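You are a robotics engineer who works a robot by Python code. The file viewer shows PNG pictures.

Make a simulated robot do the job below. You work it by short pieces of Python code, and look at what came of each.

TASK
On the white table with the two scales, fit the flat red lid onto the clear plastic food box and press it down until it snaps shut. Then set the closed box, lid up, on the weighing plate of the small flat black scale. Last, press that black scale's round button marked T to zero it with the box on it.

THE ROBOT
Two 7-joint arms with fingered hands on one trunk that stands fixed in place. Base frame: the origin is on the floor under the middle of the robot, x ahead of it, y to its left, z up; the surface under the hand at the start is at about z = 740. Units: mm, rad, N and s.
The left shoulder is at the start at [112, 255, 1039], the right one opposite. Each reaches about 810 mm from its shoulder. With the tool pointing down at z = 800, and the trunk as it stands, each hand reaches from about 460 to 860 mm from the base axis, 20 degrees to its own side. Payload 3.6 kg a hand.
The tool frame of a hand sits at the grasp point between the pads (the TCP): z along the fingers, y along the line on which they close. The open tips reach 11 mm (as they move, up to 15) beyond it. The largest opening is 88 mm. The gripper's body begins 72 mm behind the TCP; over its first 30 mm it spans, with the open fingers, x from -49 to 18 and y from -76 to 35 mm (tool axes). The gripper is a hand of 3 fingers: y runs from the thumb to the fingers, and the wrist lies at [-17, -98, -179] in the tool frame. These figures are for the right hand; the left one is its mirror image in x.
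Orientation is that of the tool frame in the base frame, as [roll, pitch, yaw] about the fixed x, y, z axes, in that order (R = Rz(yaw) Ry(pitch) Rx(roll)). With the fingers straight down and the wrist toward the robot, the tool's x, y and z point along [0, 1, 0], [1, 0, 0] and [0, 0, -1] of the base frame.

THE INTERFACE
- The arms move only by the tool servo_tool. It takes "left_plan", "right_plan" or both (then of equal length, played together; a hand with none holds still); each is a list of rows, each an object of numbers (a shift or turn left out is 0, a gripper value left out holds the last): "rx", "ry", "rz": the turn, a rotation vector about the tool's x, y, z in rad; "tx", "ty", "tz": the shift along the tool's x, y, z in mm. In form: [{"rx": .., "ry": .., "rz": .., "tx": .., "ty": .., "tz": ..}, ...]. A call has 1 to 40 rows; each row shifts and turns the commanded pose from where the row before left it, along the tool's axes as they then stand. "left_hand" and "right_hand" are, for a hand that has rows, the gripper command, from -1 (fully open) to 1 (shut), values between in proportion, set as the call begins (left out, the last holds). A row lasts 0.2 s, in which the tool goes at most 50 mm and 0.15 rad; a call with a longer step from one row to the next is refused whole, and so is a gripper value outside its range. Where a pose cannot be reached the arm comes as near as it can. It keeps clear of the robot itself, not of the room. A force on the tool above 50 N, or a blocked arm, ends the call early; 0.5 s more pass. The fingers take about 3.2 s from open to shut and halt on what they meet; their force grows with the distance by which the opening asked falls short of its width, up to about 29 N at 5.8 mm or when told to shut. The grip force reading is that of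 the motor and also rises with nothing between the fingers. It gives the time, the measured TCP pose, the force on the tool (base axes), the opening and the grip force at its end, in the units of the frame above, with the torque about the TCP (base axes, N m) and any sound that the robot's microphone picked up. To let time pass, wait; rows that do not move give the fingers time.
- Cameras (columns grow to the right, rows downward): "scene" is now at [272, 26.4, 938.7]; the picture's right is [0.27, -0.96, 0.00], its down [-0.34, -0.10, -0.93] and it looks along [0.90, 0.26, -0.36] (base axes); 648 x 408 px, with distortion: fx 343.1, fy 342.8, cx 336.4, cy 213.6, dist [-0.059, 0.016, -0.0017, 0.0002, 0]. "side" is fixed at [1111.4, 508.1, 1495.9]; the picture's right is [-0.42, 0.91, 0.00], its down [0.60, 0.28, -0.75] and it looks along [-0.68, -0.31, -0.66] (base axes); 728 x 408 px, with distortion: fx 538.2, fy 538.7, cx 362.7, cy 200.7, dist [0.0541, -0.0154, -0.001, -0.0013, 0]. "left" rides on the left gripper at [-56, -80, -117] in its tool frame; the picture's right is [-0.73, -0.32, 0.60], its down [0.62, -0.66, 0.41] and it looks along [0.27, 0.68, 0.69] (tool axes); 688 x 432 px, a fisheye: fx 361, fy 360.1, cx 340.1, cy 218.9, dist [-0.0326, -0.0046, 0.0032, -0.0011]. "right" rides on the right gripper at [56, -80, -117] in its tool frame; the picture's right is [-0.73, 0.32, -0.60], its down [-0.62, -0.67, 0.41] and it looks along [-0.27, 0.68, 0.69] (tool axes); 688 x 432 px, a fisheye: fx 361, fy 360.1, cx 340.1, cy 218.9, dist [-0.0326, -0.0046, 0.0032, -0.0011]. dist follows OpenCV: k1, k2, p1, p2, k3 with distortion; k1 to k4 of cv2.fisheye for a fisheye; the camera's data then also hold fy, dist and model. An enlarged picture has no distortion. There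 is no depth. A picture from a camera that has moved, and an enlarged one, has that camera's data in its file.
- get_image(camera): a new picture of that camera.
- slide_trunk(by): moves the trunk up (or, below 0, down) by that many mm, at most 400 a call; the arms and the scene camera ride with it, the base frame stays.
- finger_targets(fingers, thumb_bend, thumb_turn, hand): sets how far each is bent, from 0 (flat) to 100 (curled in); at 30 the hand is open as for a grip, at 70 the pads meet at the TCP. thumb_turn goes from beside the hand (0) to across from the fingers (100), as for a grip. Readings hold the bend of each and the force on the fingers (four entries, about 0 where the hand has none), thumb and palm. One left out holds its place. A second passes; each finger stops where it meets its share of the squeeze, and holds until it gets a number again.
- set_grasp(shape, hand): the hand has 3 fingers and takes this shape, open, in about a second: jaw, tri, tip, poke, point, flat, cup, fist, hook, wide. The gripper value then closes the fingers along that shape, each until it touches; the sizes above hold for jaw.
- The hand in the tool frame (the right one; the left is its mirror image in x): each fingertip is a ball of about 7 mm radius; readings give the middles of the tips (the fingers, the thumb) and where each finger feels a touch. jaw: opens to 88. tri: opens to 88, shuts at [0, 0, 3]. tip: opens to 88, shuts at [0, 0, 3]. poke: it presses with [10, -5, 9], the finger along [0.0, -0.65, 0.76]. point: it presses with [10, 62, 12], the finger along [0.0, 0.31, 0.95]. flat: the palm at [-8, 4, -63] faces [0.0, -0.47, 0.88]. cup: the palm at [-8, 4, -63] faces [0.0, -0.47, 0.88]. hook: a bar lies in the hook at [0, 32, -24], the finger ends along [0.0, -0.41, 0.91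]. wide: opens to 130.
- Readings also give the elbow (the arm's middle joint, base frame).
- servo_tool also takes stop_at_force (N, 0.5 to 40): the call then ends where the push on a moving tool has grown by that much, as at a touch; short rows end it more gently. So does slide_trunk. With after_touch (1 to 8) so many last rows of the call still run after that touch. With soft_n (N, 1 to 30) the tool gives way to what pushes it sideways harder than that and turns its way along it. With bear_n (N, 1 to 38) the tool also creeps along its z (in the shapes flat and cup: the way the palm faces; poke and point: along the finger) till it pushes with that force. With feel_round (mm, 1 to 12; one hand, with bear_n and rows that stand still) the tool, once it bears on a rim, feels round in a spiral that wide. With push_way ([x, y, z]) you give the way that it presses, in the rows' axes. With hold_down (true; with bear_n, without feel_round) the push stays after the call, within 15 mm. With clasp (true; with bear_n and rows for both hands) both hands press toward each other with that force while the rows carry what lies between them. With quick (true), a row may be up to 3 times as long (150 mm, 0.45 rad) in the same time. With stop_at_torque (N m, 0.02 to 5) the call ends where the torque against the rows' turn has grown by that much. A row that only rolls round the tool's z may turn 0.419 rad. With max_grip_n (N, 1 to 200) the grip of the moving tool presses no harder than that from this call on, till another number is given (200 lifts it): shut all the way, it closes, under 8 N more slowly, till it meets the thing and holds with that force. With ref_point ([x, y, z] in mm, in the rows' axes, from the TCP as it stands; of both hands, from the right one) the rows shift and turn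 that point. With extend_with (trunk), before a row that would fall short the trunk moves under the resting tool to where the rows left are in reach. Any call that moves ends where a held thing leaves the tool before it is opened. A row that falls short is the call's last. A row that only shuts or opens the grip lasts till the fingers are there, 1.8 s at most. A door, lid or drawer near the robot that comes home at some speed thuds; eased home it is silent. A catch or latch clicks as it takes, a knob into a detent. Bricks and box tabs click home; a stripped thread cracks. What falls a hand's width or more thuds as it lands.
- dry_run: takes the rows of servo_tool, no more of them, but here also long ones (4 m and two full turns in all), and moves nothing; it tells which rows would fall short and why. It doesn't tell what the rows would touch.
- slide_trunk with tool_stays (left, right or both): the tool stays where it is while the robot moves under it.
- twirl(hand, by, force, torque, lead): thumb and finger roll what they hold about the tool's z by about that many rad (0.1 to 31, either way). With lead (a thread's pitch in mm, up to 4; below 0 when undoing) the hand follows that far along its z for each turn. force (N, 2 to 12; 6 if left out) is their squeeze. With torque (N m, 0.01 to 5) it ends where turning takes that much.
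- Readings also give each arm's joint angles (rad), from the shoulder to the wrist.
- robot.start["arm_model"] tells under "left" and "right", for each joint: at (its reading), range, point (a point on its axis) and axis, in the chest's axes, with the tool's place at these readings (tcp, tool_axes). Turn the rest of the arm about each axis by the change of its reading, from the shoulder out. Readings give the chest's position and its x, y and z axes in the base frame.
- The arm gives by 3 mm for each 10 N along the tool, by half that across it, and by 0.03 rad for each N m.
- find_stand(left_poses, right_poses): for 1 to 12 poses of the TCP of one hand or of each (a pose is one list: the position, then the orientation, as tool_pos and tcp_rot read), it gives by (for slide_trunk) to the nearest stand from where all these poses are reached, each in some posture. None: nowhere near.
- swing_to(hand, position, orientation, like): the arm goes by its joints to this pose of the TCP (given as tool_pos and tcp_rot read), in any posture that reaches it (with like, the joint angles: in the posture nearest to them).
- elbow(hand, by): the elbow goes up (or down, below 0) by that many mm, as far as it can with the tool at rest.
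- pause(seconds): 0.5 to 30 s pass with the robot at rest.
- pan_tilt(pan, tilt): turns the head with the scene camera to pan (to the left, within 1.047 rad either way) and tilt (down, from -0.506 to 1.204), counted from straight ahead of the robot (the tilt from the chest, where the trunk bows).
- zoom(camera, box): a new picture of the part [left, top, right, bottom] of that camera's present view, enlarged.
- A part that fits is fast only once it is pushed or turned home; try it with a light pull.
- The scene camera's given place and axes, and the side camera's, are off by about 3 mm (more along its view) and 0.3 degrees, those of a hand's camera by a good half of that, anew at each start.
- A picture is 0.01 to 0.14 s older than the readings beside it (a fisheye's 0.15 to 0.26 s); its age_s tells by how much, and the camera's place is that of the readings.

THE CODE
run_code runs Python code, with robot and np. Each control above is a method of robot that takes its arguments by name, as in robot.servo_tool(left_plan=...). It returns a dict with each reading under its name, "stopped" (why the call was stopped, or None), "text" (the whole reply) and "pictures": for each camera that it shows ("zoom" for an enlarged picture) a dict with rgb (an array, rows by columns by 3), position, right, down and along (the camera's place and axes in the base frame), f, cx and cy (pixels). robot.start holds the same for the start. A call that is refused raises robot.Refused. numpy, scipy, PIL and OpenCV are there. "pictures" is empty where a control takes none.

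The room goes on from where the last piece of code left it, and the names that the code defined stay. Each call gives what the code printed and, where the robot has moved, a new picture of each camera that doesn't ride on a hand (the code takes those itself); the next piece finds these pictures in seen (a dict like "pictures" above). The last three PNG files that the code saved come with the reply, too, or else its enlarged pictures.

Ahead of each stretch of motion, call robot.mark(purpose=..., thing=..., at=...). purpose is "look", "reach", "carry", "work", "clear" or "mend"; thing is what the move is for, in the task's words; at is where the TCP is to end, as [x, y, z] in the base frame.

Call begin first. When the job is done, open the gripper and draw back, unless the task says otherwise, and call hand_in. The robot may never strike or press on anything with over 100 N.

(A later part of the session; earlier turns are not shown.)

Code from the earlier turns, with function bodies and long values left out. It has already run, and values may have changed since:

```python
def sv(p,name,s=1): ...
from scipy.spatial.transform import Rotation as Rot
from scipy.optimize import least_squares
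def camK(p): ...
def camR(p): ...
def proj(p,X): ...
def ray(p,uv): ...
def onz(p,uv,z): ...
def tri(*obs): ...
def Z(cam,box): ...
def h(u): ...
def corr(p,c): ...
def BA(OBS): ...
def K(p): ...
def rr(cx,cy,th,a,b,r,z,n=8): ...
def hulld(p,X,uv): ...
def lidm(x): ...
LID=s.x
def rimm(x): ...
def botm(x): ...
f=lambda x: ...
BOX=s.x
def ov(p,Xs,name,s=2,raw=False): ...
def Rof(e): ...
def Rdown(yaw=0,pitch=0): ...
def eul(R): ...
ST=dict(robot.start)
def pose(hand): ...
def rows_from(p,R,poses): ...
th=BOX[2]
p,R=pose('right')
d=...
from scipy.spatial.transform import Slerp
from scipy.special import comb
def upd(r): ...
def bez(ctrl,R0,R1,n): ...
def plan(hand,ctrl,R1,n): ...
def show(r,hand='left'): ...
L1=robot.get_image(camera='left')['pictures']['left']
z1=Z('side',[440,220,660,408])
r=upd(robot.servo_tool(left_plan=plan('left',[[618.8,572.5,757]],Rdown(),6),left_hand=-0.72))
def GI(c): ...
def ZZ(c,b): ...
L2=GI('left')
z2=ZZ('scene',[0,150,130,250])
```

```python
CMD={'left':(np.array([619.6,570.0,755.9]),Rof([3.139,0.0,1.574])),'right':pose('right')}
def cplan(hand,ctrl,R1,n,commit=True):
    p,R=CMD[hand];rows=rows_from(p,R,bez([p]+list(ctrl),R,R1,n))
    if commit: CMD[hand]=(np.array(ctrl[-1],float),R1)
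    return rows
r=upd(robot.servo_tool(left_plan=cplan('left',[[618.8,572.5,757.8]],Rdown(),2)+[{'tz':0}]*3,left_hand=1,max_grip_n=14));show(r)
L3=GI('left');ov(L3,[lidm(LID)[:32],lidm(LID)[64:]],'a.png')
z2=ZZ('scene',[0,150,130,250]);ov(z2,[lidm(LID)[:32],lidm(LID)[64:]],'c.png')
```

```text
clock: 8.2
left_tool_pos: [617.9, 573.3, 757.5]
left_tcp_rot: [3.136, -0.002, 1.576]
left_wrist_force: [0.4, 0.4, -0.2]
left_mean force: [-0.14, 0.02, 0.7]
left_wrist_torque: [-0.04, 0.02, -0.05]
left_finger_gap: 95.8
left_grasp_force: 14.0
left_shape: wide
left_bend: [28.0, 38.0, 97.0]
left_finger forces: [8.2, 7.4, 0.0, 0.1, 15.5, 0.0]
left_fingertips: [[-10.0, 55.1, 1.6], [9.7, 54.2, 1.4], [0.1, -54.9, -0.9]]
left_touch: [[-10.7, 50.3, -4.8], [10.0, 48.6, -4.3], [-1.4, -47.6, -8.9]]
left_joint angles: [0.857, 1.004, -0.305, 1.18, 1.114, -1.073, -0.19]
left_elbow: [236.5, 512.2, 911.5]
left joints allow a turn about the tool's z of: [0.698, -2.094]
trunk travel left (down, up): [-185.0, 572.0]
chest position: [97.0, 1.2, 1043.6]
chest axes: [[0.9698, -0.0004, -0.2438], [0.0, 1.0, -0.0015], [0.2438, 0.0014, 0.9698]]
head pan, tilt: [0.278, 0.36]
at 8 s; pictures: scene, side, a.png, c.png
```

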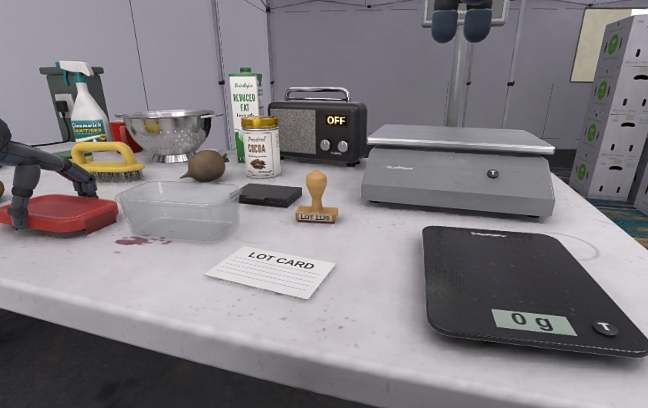

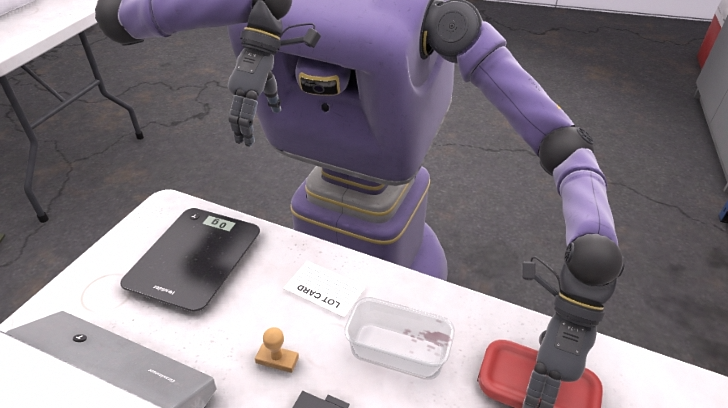

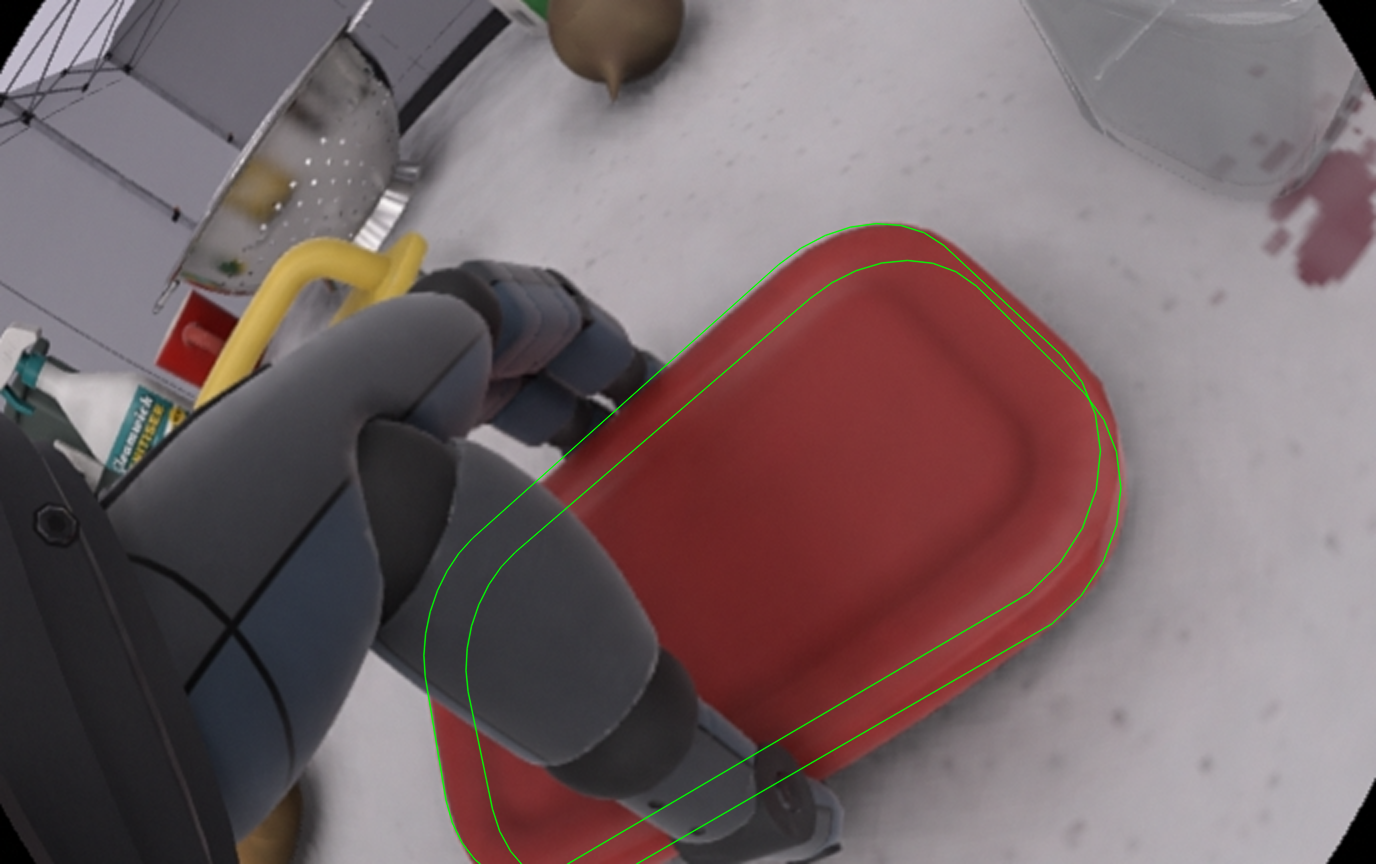

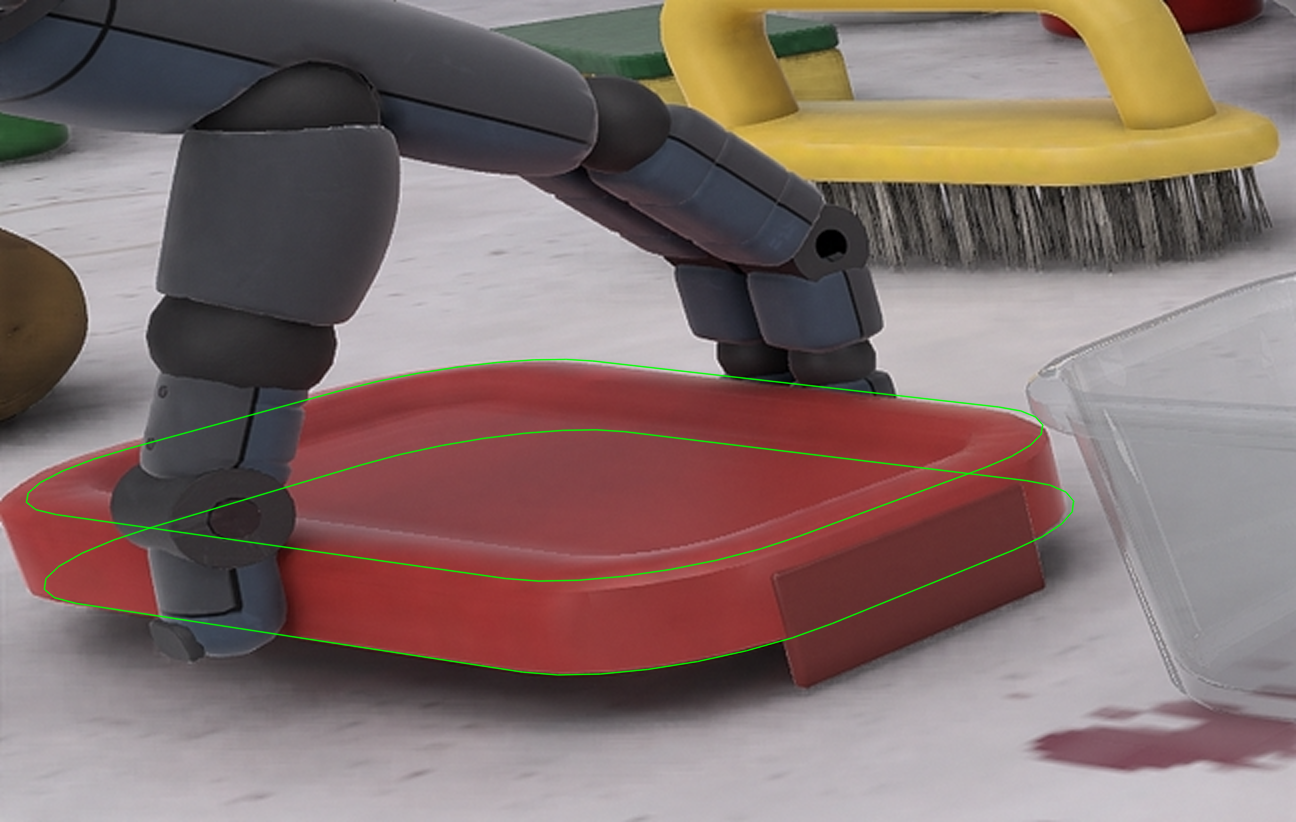

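```python
ctrl=[[618.8,572.5,850],[618.8,580,890],[644,358.7,905],[644,358.7,832]]
pp=bez([CMD['left'][0]]+ctrl,Rdown(),Rdown(th),16)
print(np.array([q[0] for q in pp]))
assert all(q[0][2]>830 for q in pp if q[0][1]<545)
robot.mark(purpose='carry',thing='flat red lid',at=[644,358.7,800])
r=upd(robot.servo_tool(left_plan=cplan('left',ctrl,Rdown(th),16)));show(r)
L4=GI('left');sv(L4,'a.png',2)
c4=ZZ('scene',[105,148,255,250]);sv(c4,'b.png',2)
s4=ZZ('side',[325,275,485,390]);sv(s4,'c.png',2)
```

```text
[[618.8  572.5  760.85]
 [618.8  572.52 769.89]
 [618.84 572.35 784.57]
 [619.06 570.96 804.26]
 [619.84 565.14 827.53]
 [621.74 549.8  849.98]
 [624.72 525.01 865.96]
 [628.19 495.63 874.99]
 [631.75 465.1  878.71]
 [635.18 435.53 878.19]
 [638.28 408.6  873.96]
 [640.88 385.98 866.28]
 [642.76 369.59 855.56]
 [643.73 361.09 843.76]
 [643.98 358.85 835.05]
 [644.   358.7  832.  ]]
clock: 11.8
left_tool_pos: [642.3, 358.3, 833.2]
left_tcp_rot: [-3.141, 0.002, 1.681]
left_wrist_force: [0.0, 0.2, -1.1]
left_wrist_torque: [-0.04, -0.01, 0.0]
left_finger_gap: 95.0
left_grasp_force: 13.8
left_shape: wide
left_bend: [28.0, 38.0, 97.0]
left_finger forces: [8.3, 8.0, 0.1, 0.1, 16.0, 0.0]
left_fingertips: [[-10.1, 55.4, 2.3], [9.9, 54.8, 1.5], [0.1, -54.9, -0.9]]
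left_touch: [[-9.9, 49.2, -4.5], [9.1, 48.6, -4.3], [-0.5, -49.0, -10.0]]
left_joint angles: [1.058, 0.805, -0.527, 1.696, 0.721, -1.473, 0.55]
left_elbow: [293.4, 468.9, 900.8]
left joints allow a turn about the tool's z of: [1.92, -2.443]
trunk travel left (down, up): [-185.0, 572.0]
chest position: [97.7, 0.6, 1042.8]
chest axes: [[0.9696, -0.0003, -0.2449], [0.0, 1.0, -0.001], [0.2449, 0.001, 0.9696]]
head pan, tilt: [0.278, 0.36]
at 12 s; pictures: scene, side, a.png, b.png, c.png
```

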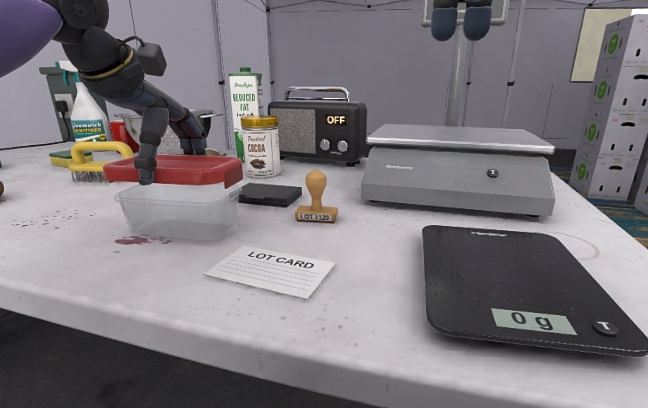

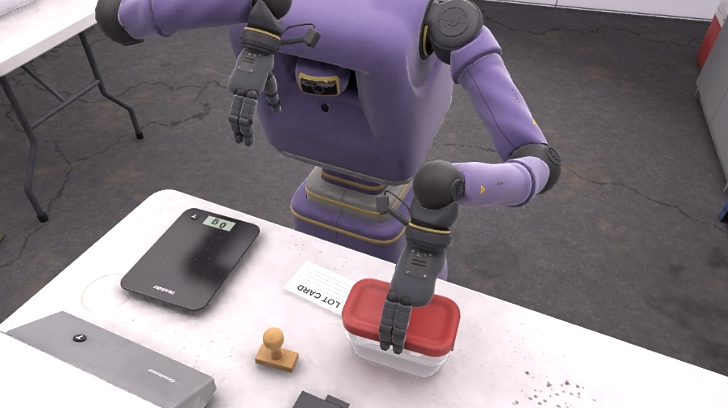

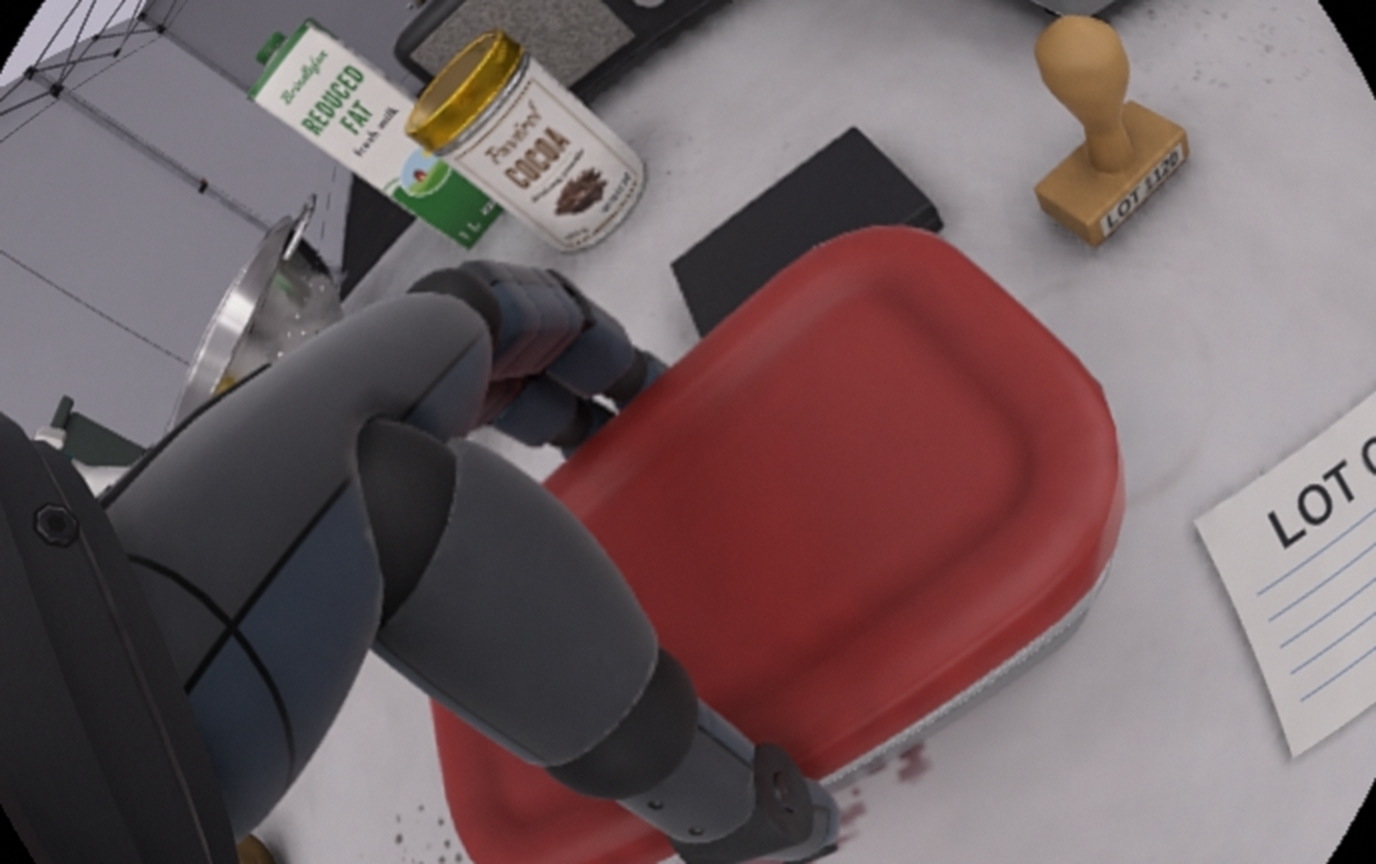

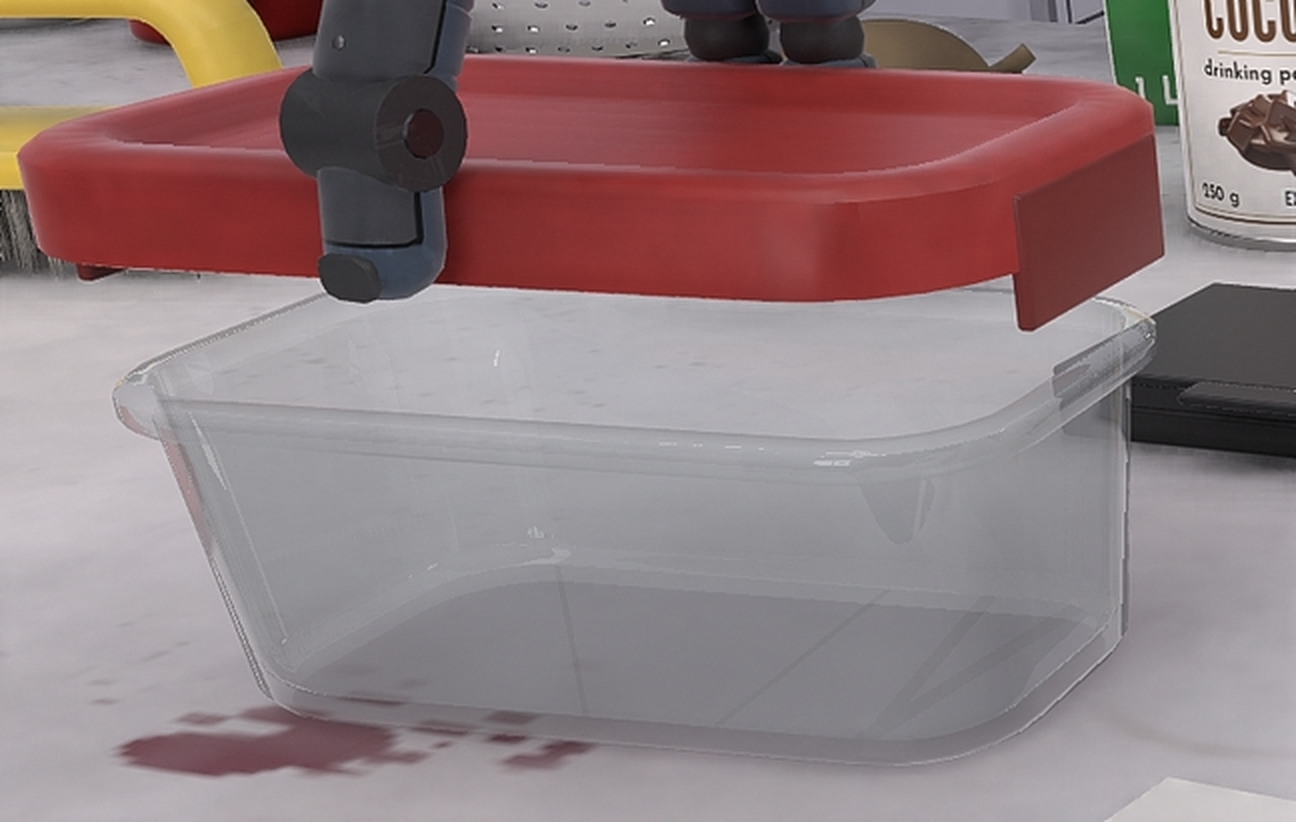

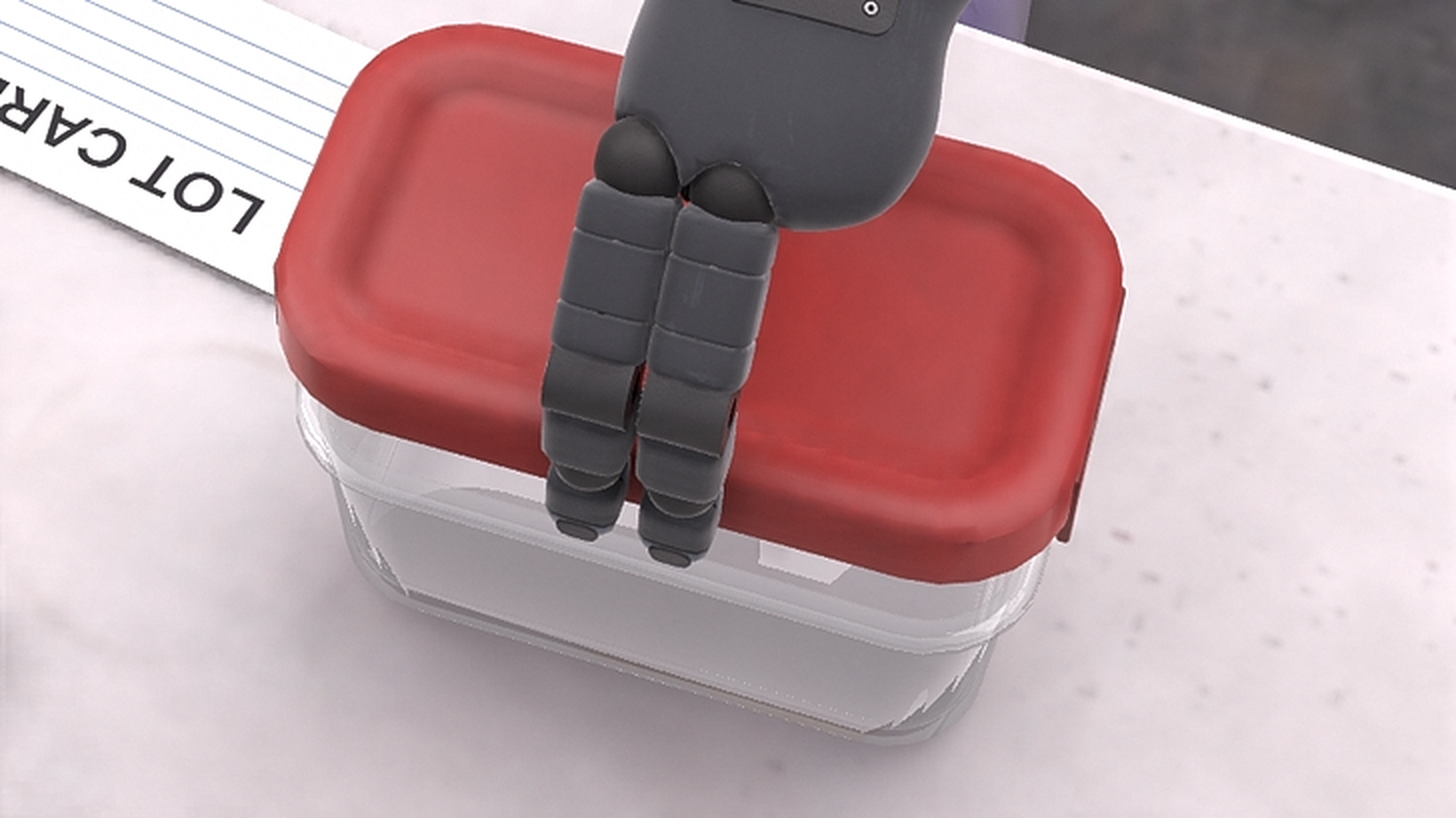

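```python
def lidlocal(a=LID[3],b=LID[4],r=LID[5],tab=0.3):
    X=np.r_[rr(0,0,0,a,b,r,0),rr(0,0,0,a,b,r,LID[7]-LID[6]),rr(0,0,0,a-2,b-2,r-2,LID[8]-LID[6])]
    return X
def place(X,x): return Rot.from_euler('xyz',x[3:6]).apply(X)+x[:3]
o4=[(c4,[(17,160),(35,237),(60,260),(130,269),(300,278),(500,287),(700,297),(800,302),(900,296),(1000,277),(1152,110),(1120,88),(1050,76),(900,69),(600,58),(480,56),(280,68),(170,94),(60,124)]),
(s4,[(600,49),(480,23),(420,30),(370,62),(330,130),(300,197),(275,265),(285,350),(310,395),(370,428),(500,462),(780,541),(900,575),(960,582),(1020,566),(1055,535),(1122,260),(1105,212),(1060,175),(1000,150),(950,137)]),
(L4,[(700,342),(780,272),(840,235),(890,226),(940,235),(1000,290),(1060,343),(1124,490),(1112,560),(1060,620),(950,697),(850,762),(600,432),(440,760),(455,830)])]
tabs4=[(c4,(1030,331),(-1,-1,0)),(c4,(1165,255),(1,-1,0)),(c4,(1019,197),(-1,-1,1)),(c4,(1155,133),(1,-1,1)),(s4,(1126,289),(-1,1,1)),(s4,(1068,542),(1,1,0))]
def f(x):
    X=place(lidlocal(*x[6:9]),x)
    r=[hulld(K(p),X,h(u)) for p,u in o4]
    for p,u,(sx,sy,t) in tabs4: r.append(proj(K(p),place(np.array([[sx*24.6,sy*x[9],-9.6+20.9*t]]),x))[0]-h(u))
    return np.concatenate(r)
s=least_squares(f,[642,358,826,0,0,th,49.4,85,30,85.5]);print(s.x,np.degrees(s.x[3:6]),s.fun);LP=s.x
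rim4=[(c4,[(112,395),(120,420),(140,368),(220,331),(310,297),(1156,325),(1150,362),(1125,303)]),(s4,[(297,420),(312,460),(1030,605),(1046,555)])]
bot4=[(c4,[(500,738),(700,755),(880,765),(980,752),(1060,700),(1122,640),(272,703)]),(s4,[(400,604),(600,665),(850,737),(900,745),(950,728),(355,555)])]
def f2(y):
    x=BOX.copy();x[:3]=y
    return np.concatenate([hulld(K(p),rimm(x),h(u)) for p,u in rim4]+[hulld(K(p),botm(x),h(u)) for p,u in bot4])
s=least_squares(f2,BOX[:3]);print(s.x,np.degrees(s.x[2]),s.fun)
X=place(lidlocal(*LP[6:9]),LP)
ov(c4,[X[:32],X[64:],rimm(BOX)[:32],rimm(BOX)[64:],botm(BOX)],'a.png');ov(s4,[X[:32],X[64:],rimm(BOX)[:32],botm(BOX)],'b.png')
r4=ZZ('right',[20,0,165,105]);ov(r4,[X[:32],X[64:],rimm(BOX)[:32],botm(BOX)],'c.png')
```

```text
[641.85 358.29 825.72  -0.     0.02   0.11  49.36  84.98  30.88  85.19] [-0.02  1.02  6.3 ] [-0.28 -0.15 -0.38  0.13  0.18 -0.56 -0.8  -0.1   0.28  0.45  0.1  -1.57 -0.37  0.21  0.08 -0.96  0.96  0.77 -0.26 -0.8  -0.21  1.08  0.01 -0.38
  0.09  1.02 -0.07  1.84  0.17 -1.5  -1.43 -1.09  0.02  1.07 -0.1   0.29  2.06 -0.26 -0.6  -0.44  0.31 -0.15  0.74  0.9   1.26 -1.04 -0.35 -1.69
 -0.41 -3.23  1.74  4.88 -0.05 -0.8  -1.16  1.23 -0.77 -0.5  -0.61 -0.39  0.92 -0.89  0.96  0.29 -0.83  0.59 -0.5 ]
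[644.21 358.75   0.11] 6.526040814891724 [ 0.38 -0.37 -1.49  0.65  0.24  0.2   0.37 -0.75  0.13  0.74 -0.14 -1.   -0.19  0.39 -1.48 -1.18 -1.26  0.6   0.25 -1.3  -0.45 -0.51 -0.18  1.3
 -0.03]
at 12 s; pictures: a.png, b.png, c.png
```

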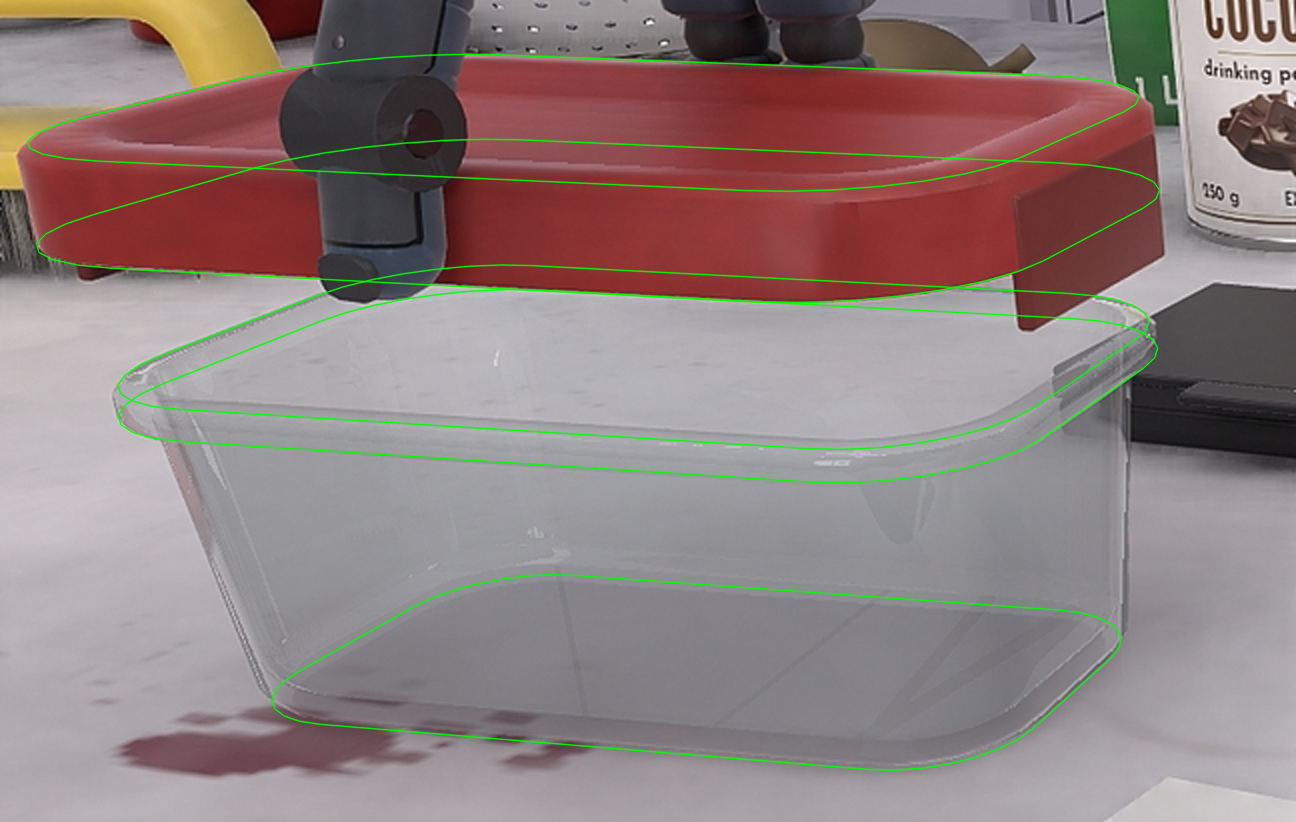

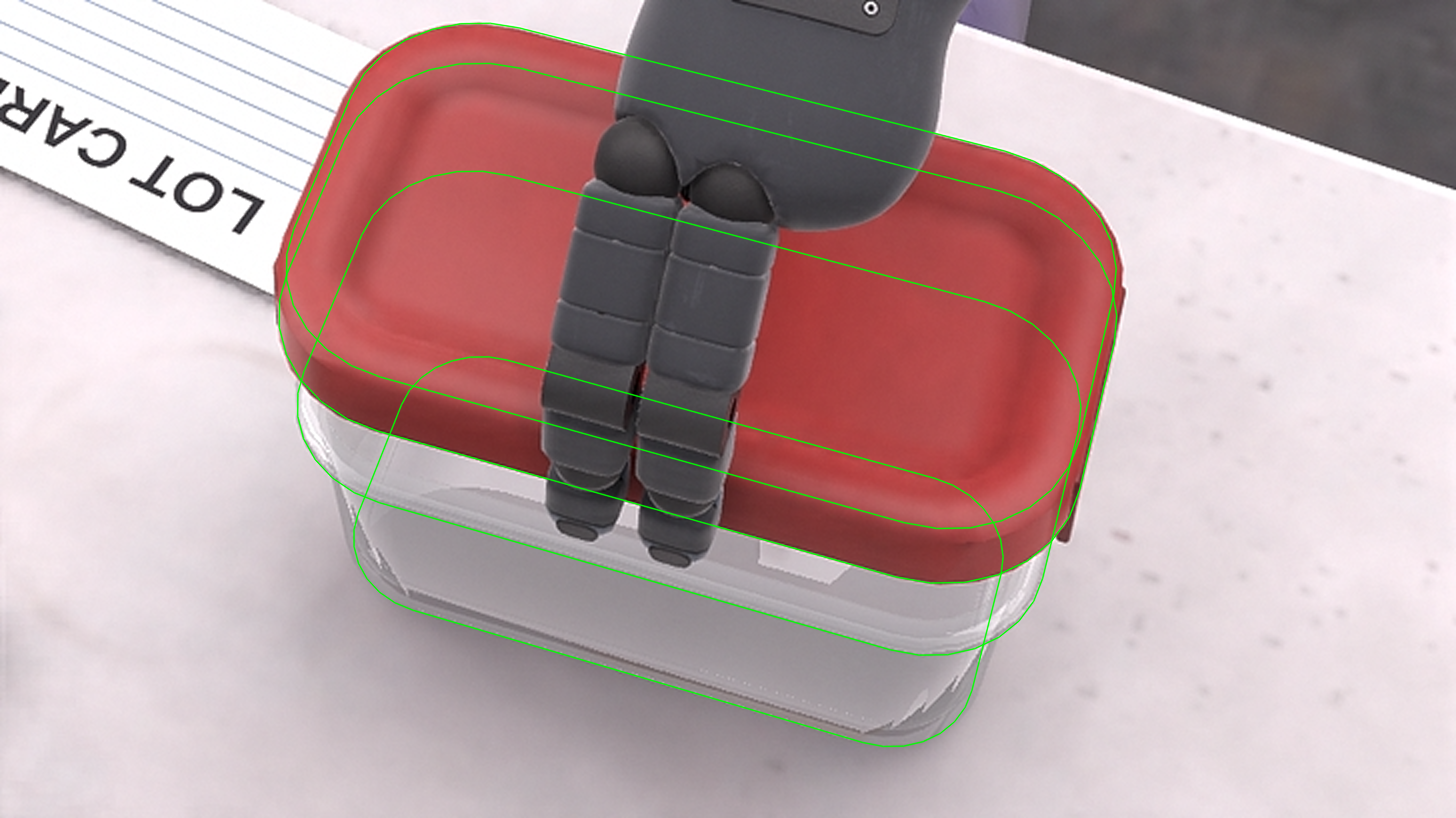

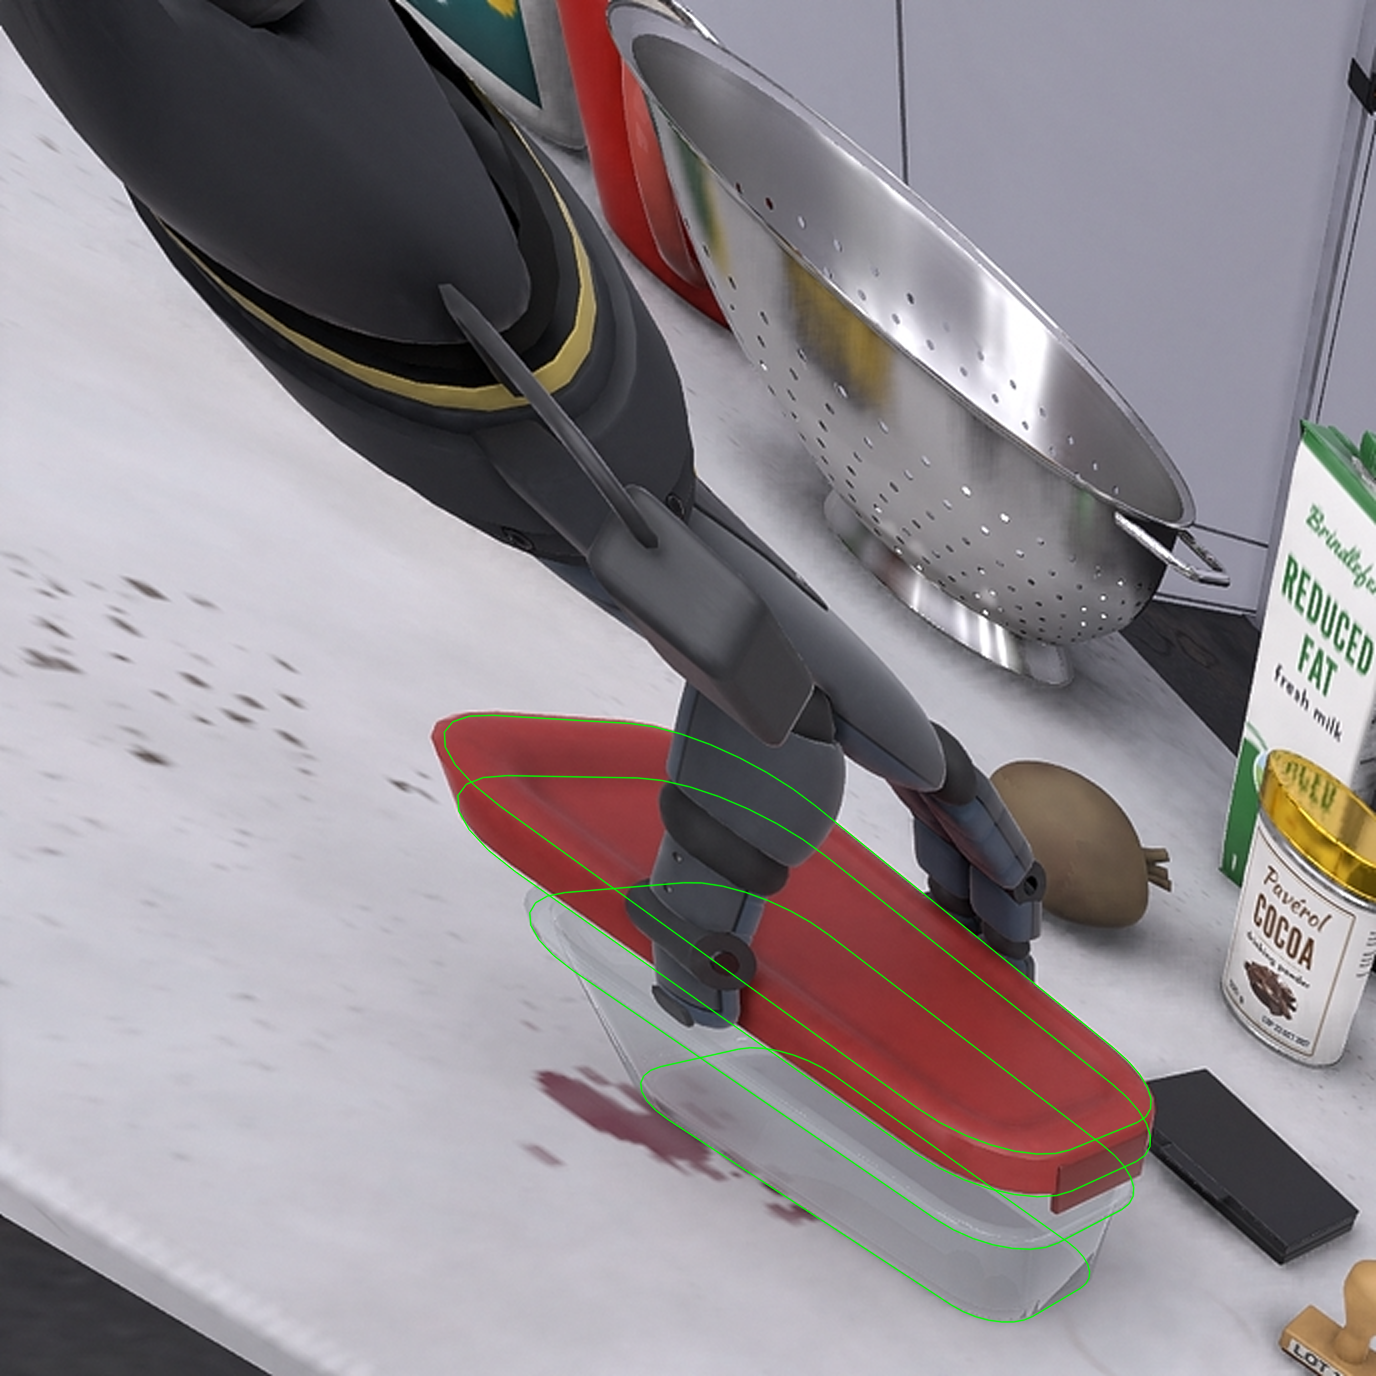

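```python
RL=Rdown(np.radians(6.25),np.radians(-0.8))
r=upd(robot.servo_tool(left_plan=cplan('left',[[645.2,358.9,821]],RL,3)))
print(ST['left_tool_pos'],ST['left_tcp_rot'])
e=np.array([644.4,358.75])-np.array(ST['left_tool_pos'][:2]);print(e)
tg=CMD['left'][0].copy();tg[:2]+=0.7*e
rows=cplan('left',[[tg[0],tg[1],818]],RL,1)
p0=CMD['left'][0]
rows+=rows_from(p0,RL,[(p0-[0,0,2.5*i],RL) for i in range(1,11)])
r=upd(robot.servo_tool(left_plan=rows,stop_at_force=4));show(r)
c5=ZZ('scene',[105,148,255,250]);ov(c5,[rimm(BOX)[:32],botm(BOX)],'b.png')
s5=ZZ('side',[325,275,485,390]);ov(s5,[rimm(BOX)[:32],botm(BOX)],'c.png')
```

```text
[643.3, 358.7, 822.4] [3.129, -0.002, 1.679]
[1.1  0.05]
clock: 15.5
left_tool_pos: [645.8, 358.1, 799.3]
left_tcp_rot: [3.125, 0.004, 1.679]
left_wrist_force: [0.4, 0.4, 1.0]
left_wrist_torque: [0.01, -0.08, -0.01]
left_finger_gap: 94.8
left_grasp_force: 14.1
left_shape: wide
left_bend: [28.0, 38.0, 97.0]
left_finger forces: [8.4, 8.6, 0.0, 0.0, 16.2, 0.0]
left_fingertips: [[-9.7, 53.2, 1.7], [10.3, 53.9, 2.0], [1.2, -54.2, -0.7]]
left_touch: [[-10.2, 48.8, -4.1], [10.3, 48.7, -4.4], [-0.4, -49.1, -9.5]]
left_joint angles: [0.988, 0.799, -0.534, 1.677, 0.677, -1.381, 0.555]
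left_elbow: [286.3, 468.8, 886.9]
left joints allow a turn about the tool's z of: [1.92, -2.269]
trunk travel left (down, up): [-185.0, 572.0]
chest position: [97.5, 0.5, 1042.8]
chest axes: [[0.9696, -0.0002, -0.2447], [0.0, 1.0, -0.0009], [0.2447, 0.0009, 0.9696]]
head pan, tilt: [0.278, 0.36]
stopped in row 11 (left hand): the force on the tool changed by as much as was asked; the commanded pose now lies on the row's line, as far along as the tool got
at 16 s; pictures: scene, side, b.png, c.png
```

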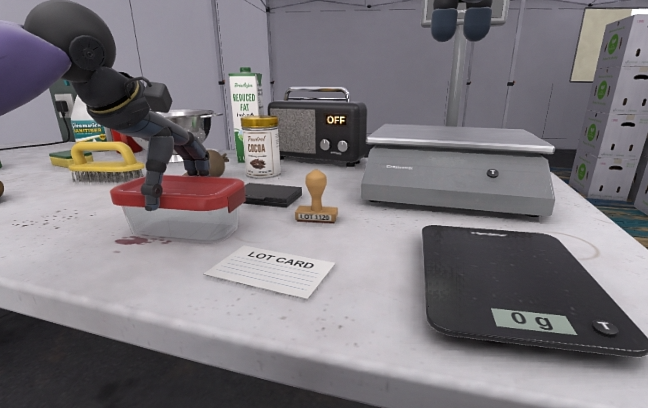

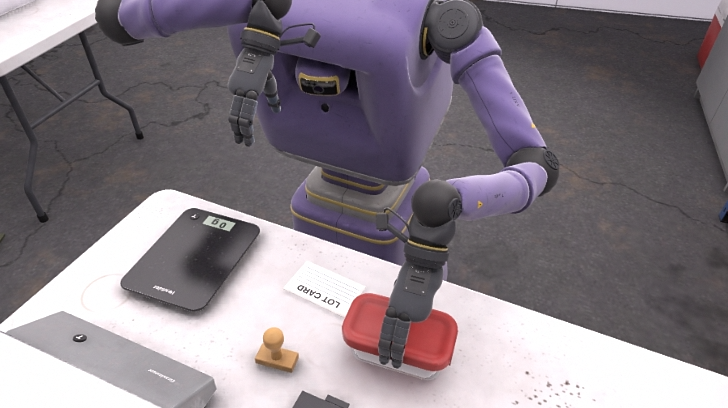

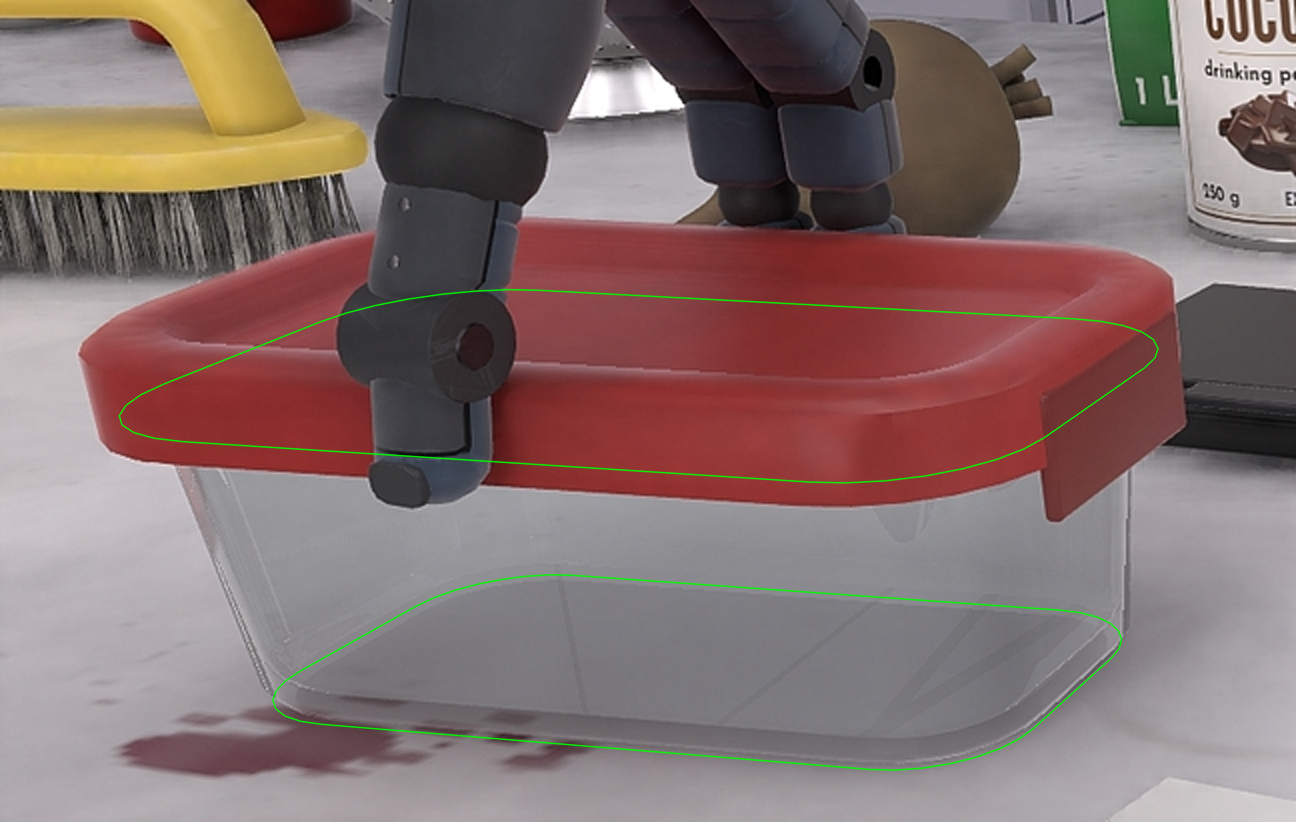

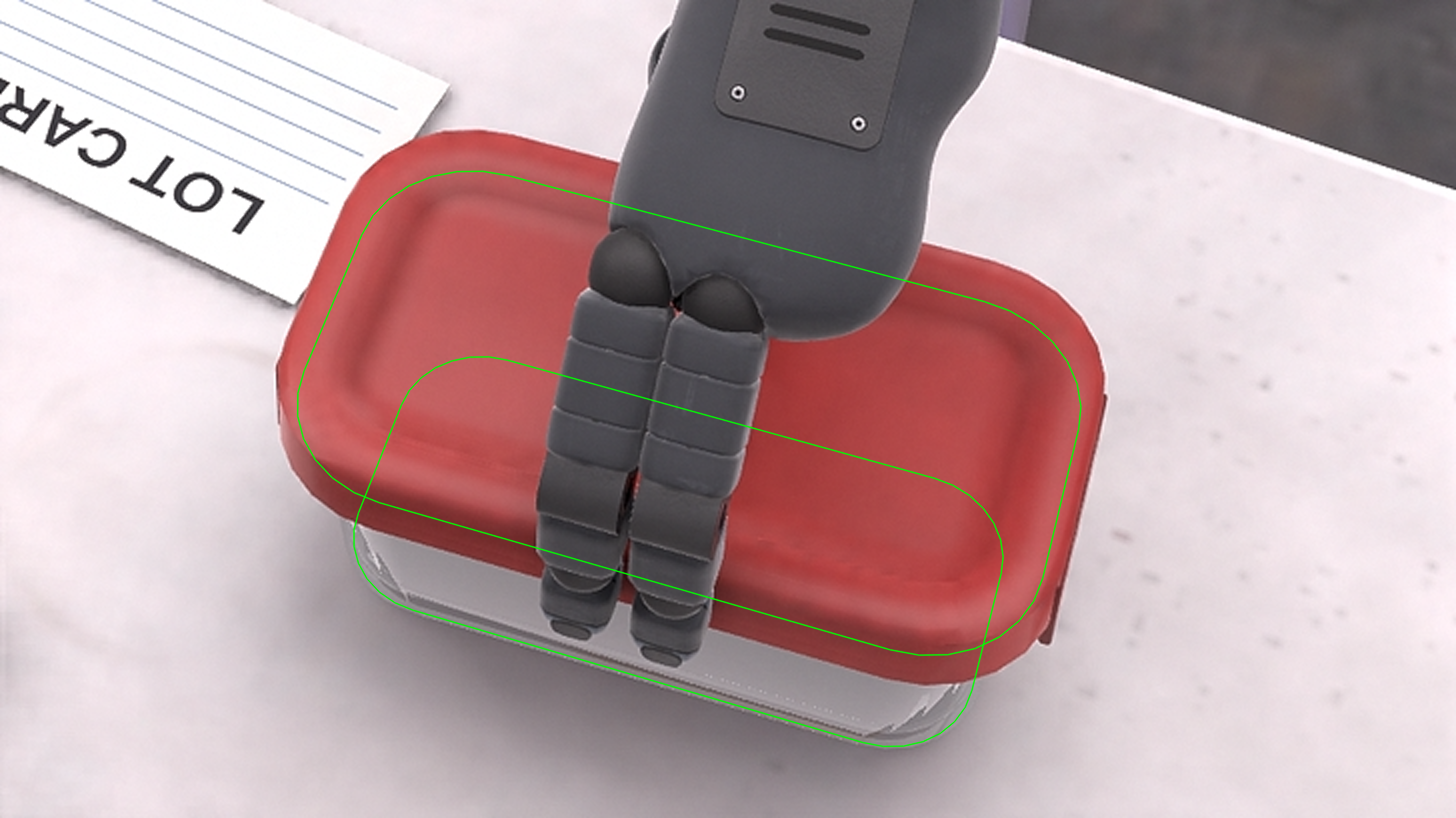

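```python
robot.mark(purpose='work',thing='flat red lid',at=[645,358.5,796])
p0=np.array([645.9,358.9,799.3])
rows=rows_from(p0,RL,[(p0-[0.08*i,0,1.2*i],RL) for i in range(1,11)])
r=upd(robot.servo_tool(left_plan=rows,left_hand=1,max_grip_n=22,stop_at_force=32));show(r)
c6=ZZ('scene',[105,148,255,250]);ov(c6,[rimm(BOX)[:32],botm(BOX)],'b.png')
s6=ZZ('side',[325,275,485,390]);ov(s6,[rimm(BOX)[:32],botm(BOX)],'c.png')
```

```text
clock: 17.7
left_tool_pos: [646.2, 359.0, 797.2]
left_tcp_rot: [3.12, 0.002, 1.678]
left_wrist_force: [-2.5, 2.1, 16.9]
left_wrist_torque: [-0.03, 0.15, 0.03]
left_finger_gap: 92.8
left_grasp_force: 22.0
left_shape: wide
left_bend: [28.0, 37.0, 97.0]
left_finger forces: [12.8, 13.1, 0.0, 0.1, 28.6, 0.1]
left_fingertips: [[-9.7, 53.2, 1.7], [10.3, 53.9, 2.0], [-0.4, -55.2, -1.0]]
left_touch: [[-10.3, 48.9, -3.6], [9.5, 48.9, -3.8], [-0.3, -48.0, -10.2]]
left_joint angles: [0.979, 0.798, -0.532, 1.676, 0.672, -1.368, 0.555]
left_elbow: [284.3, 471.0, 886.4]
left joints allow a turn about the tool's z of: [1.92, -1.222]
trunk travel left (down, up): [-185.0, 572.0]
chest position: [96.9, 0.6, 1043.0]
chest axes: [[0.97, 0.0, -0.2431], [0.0, 1.0, -0.0002], [0.2431, 0.0002, 0.97]]
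head pan, tilt: [0.278, 0.36]
heard: snap
at 18 s; pictures: scene, side, b.png, c.png
```

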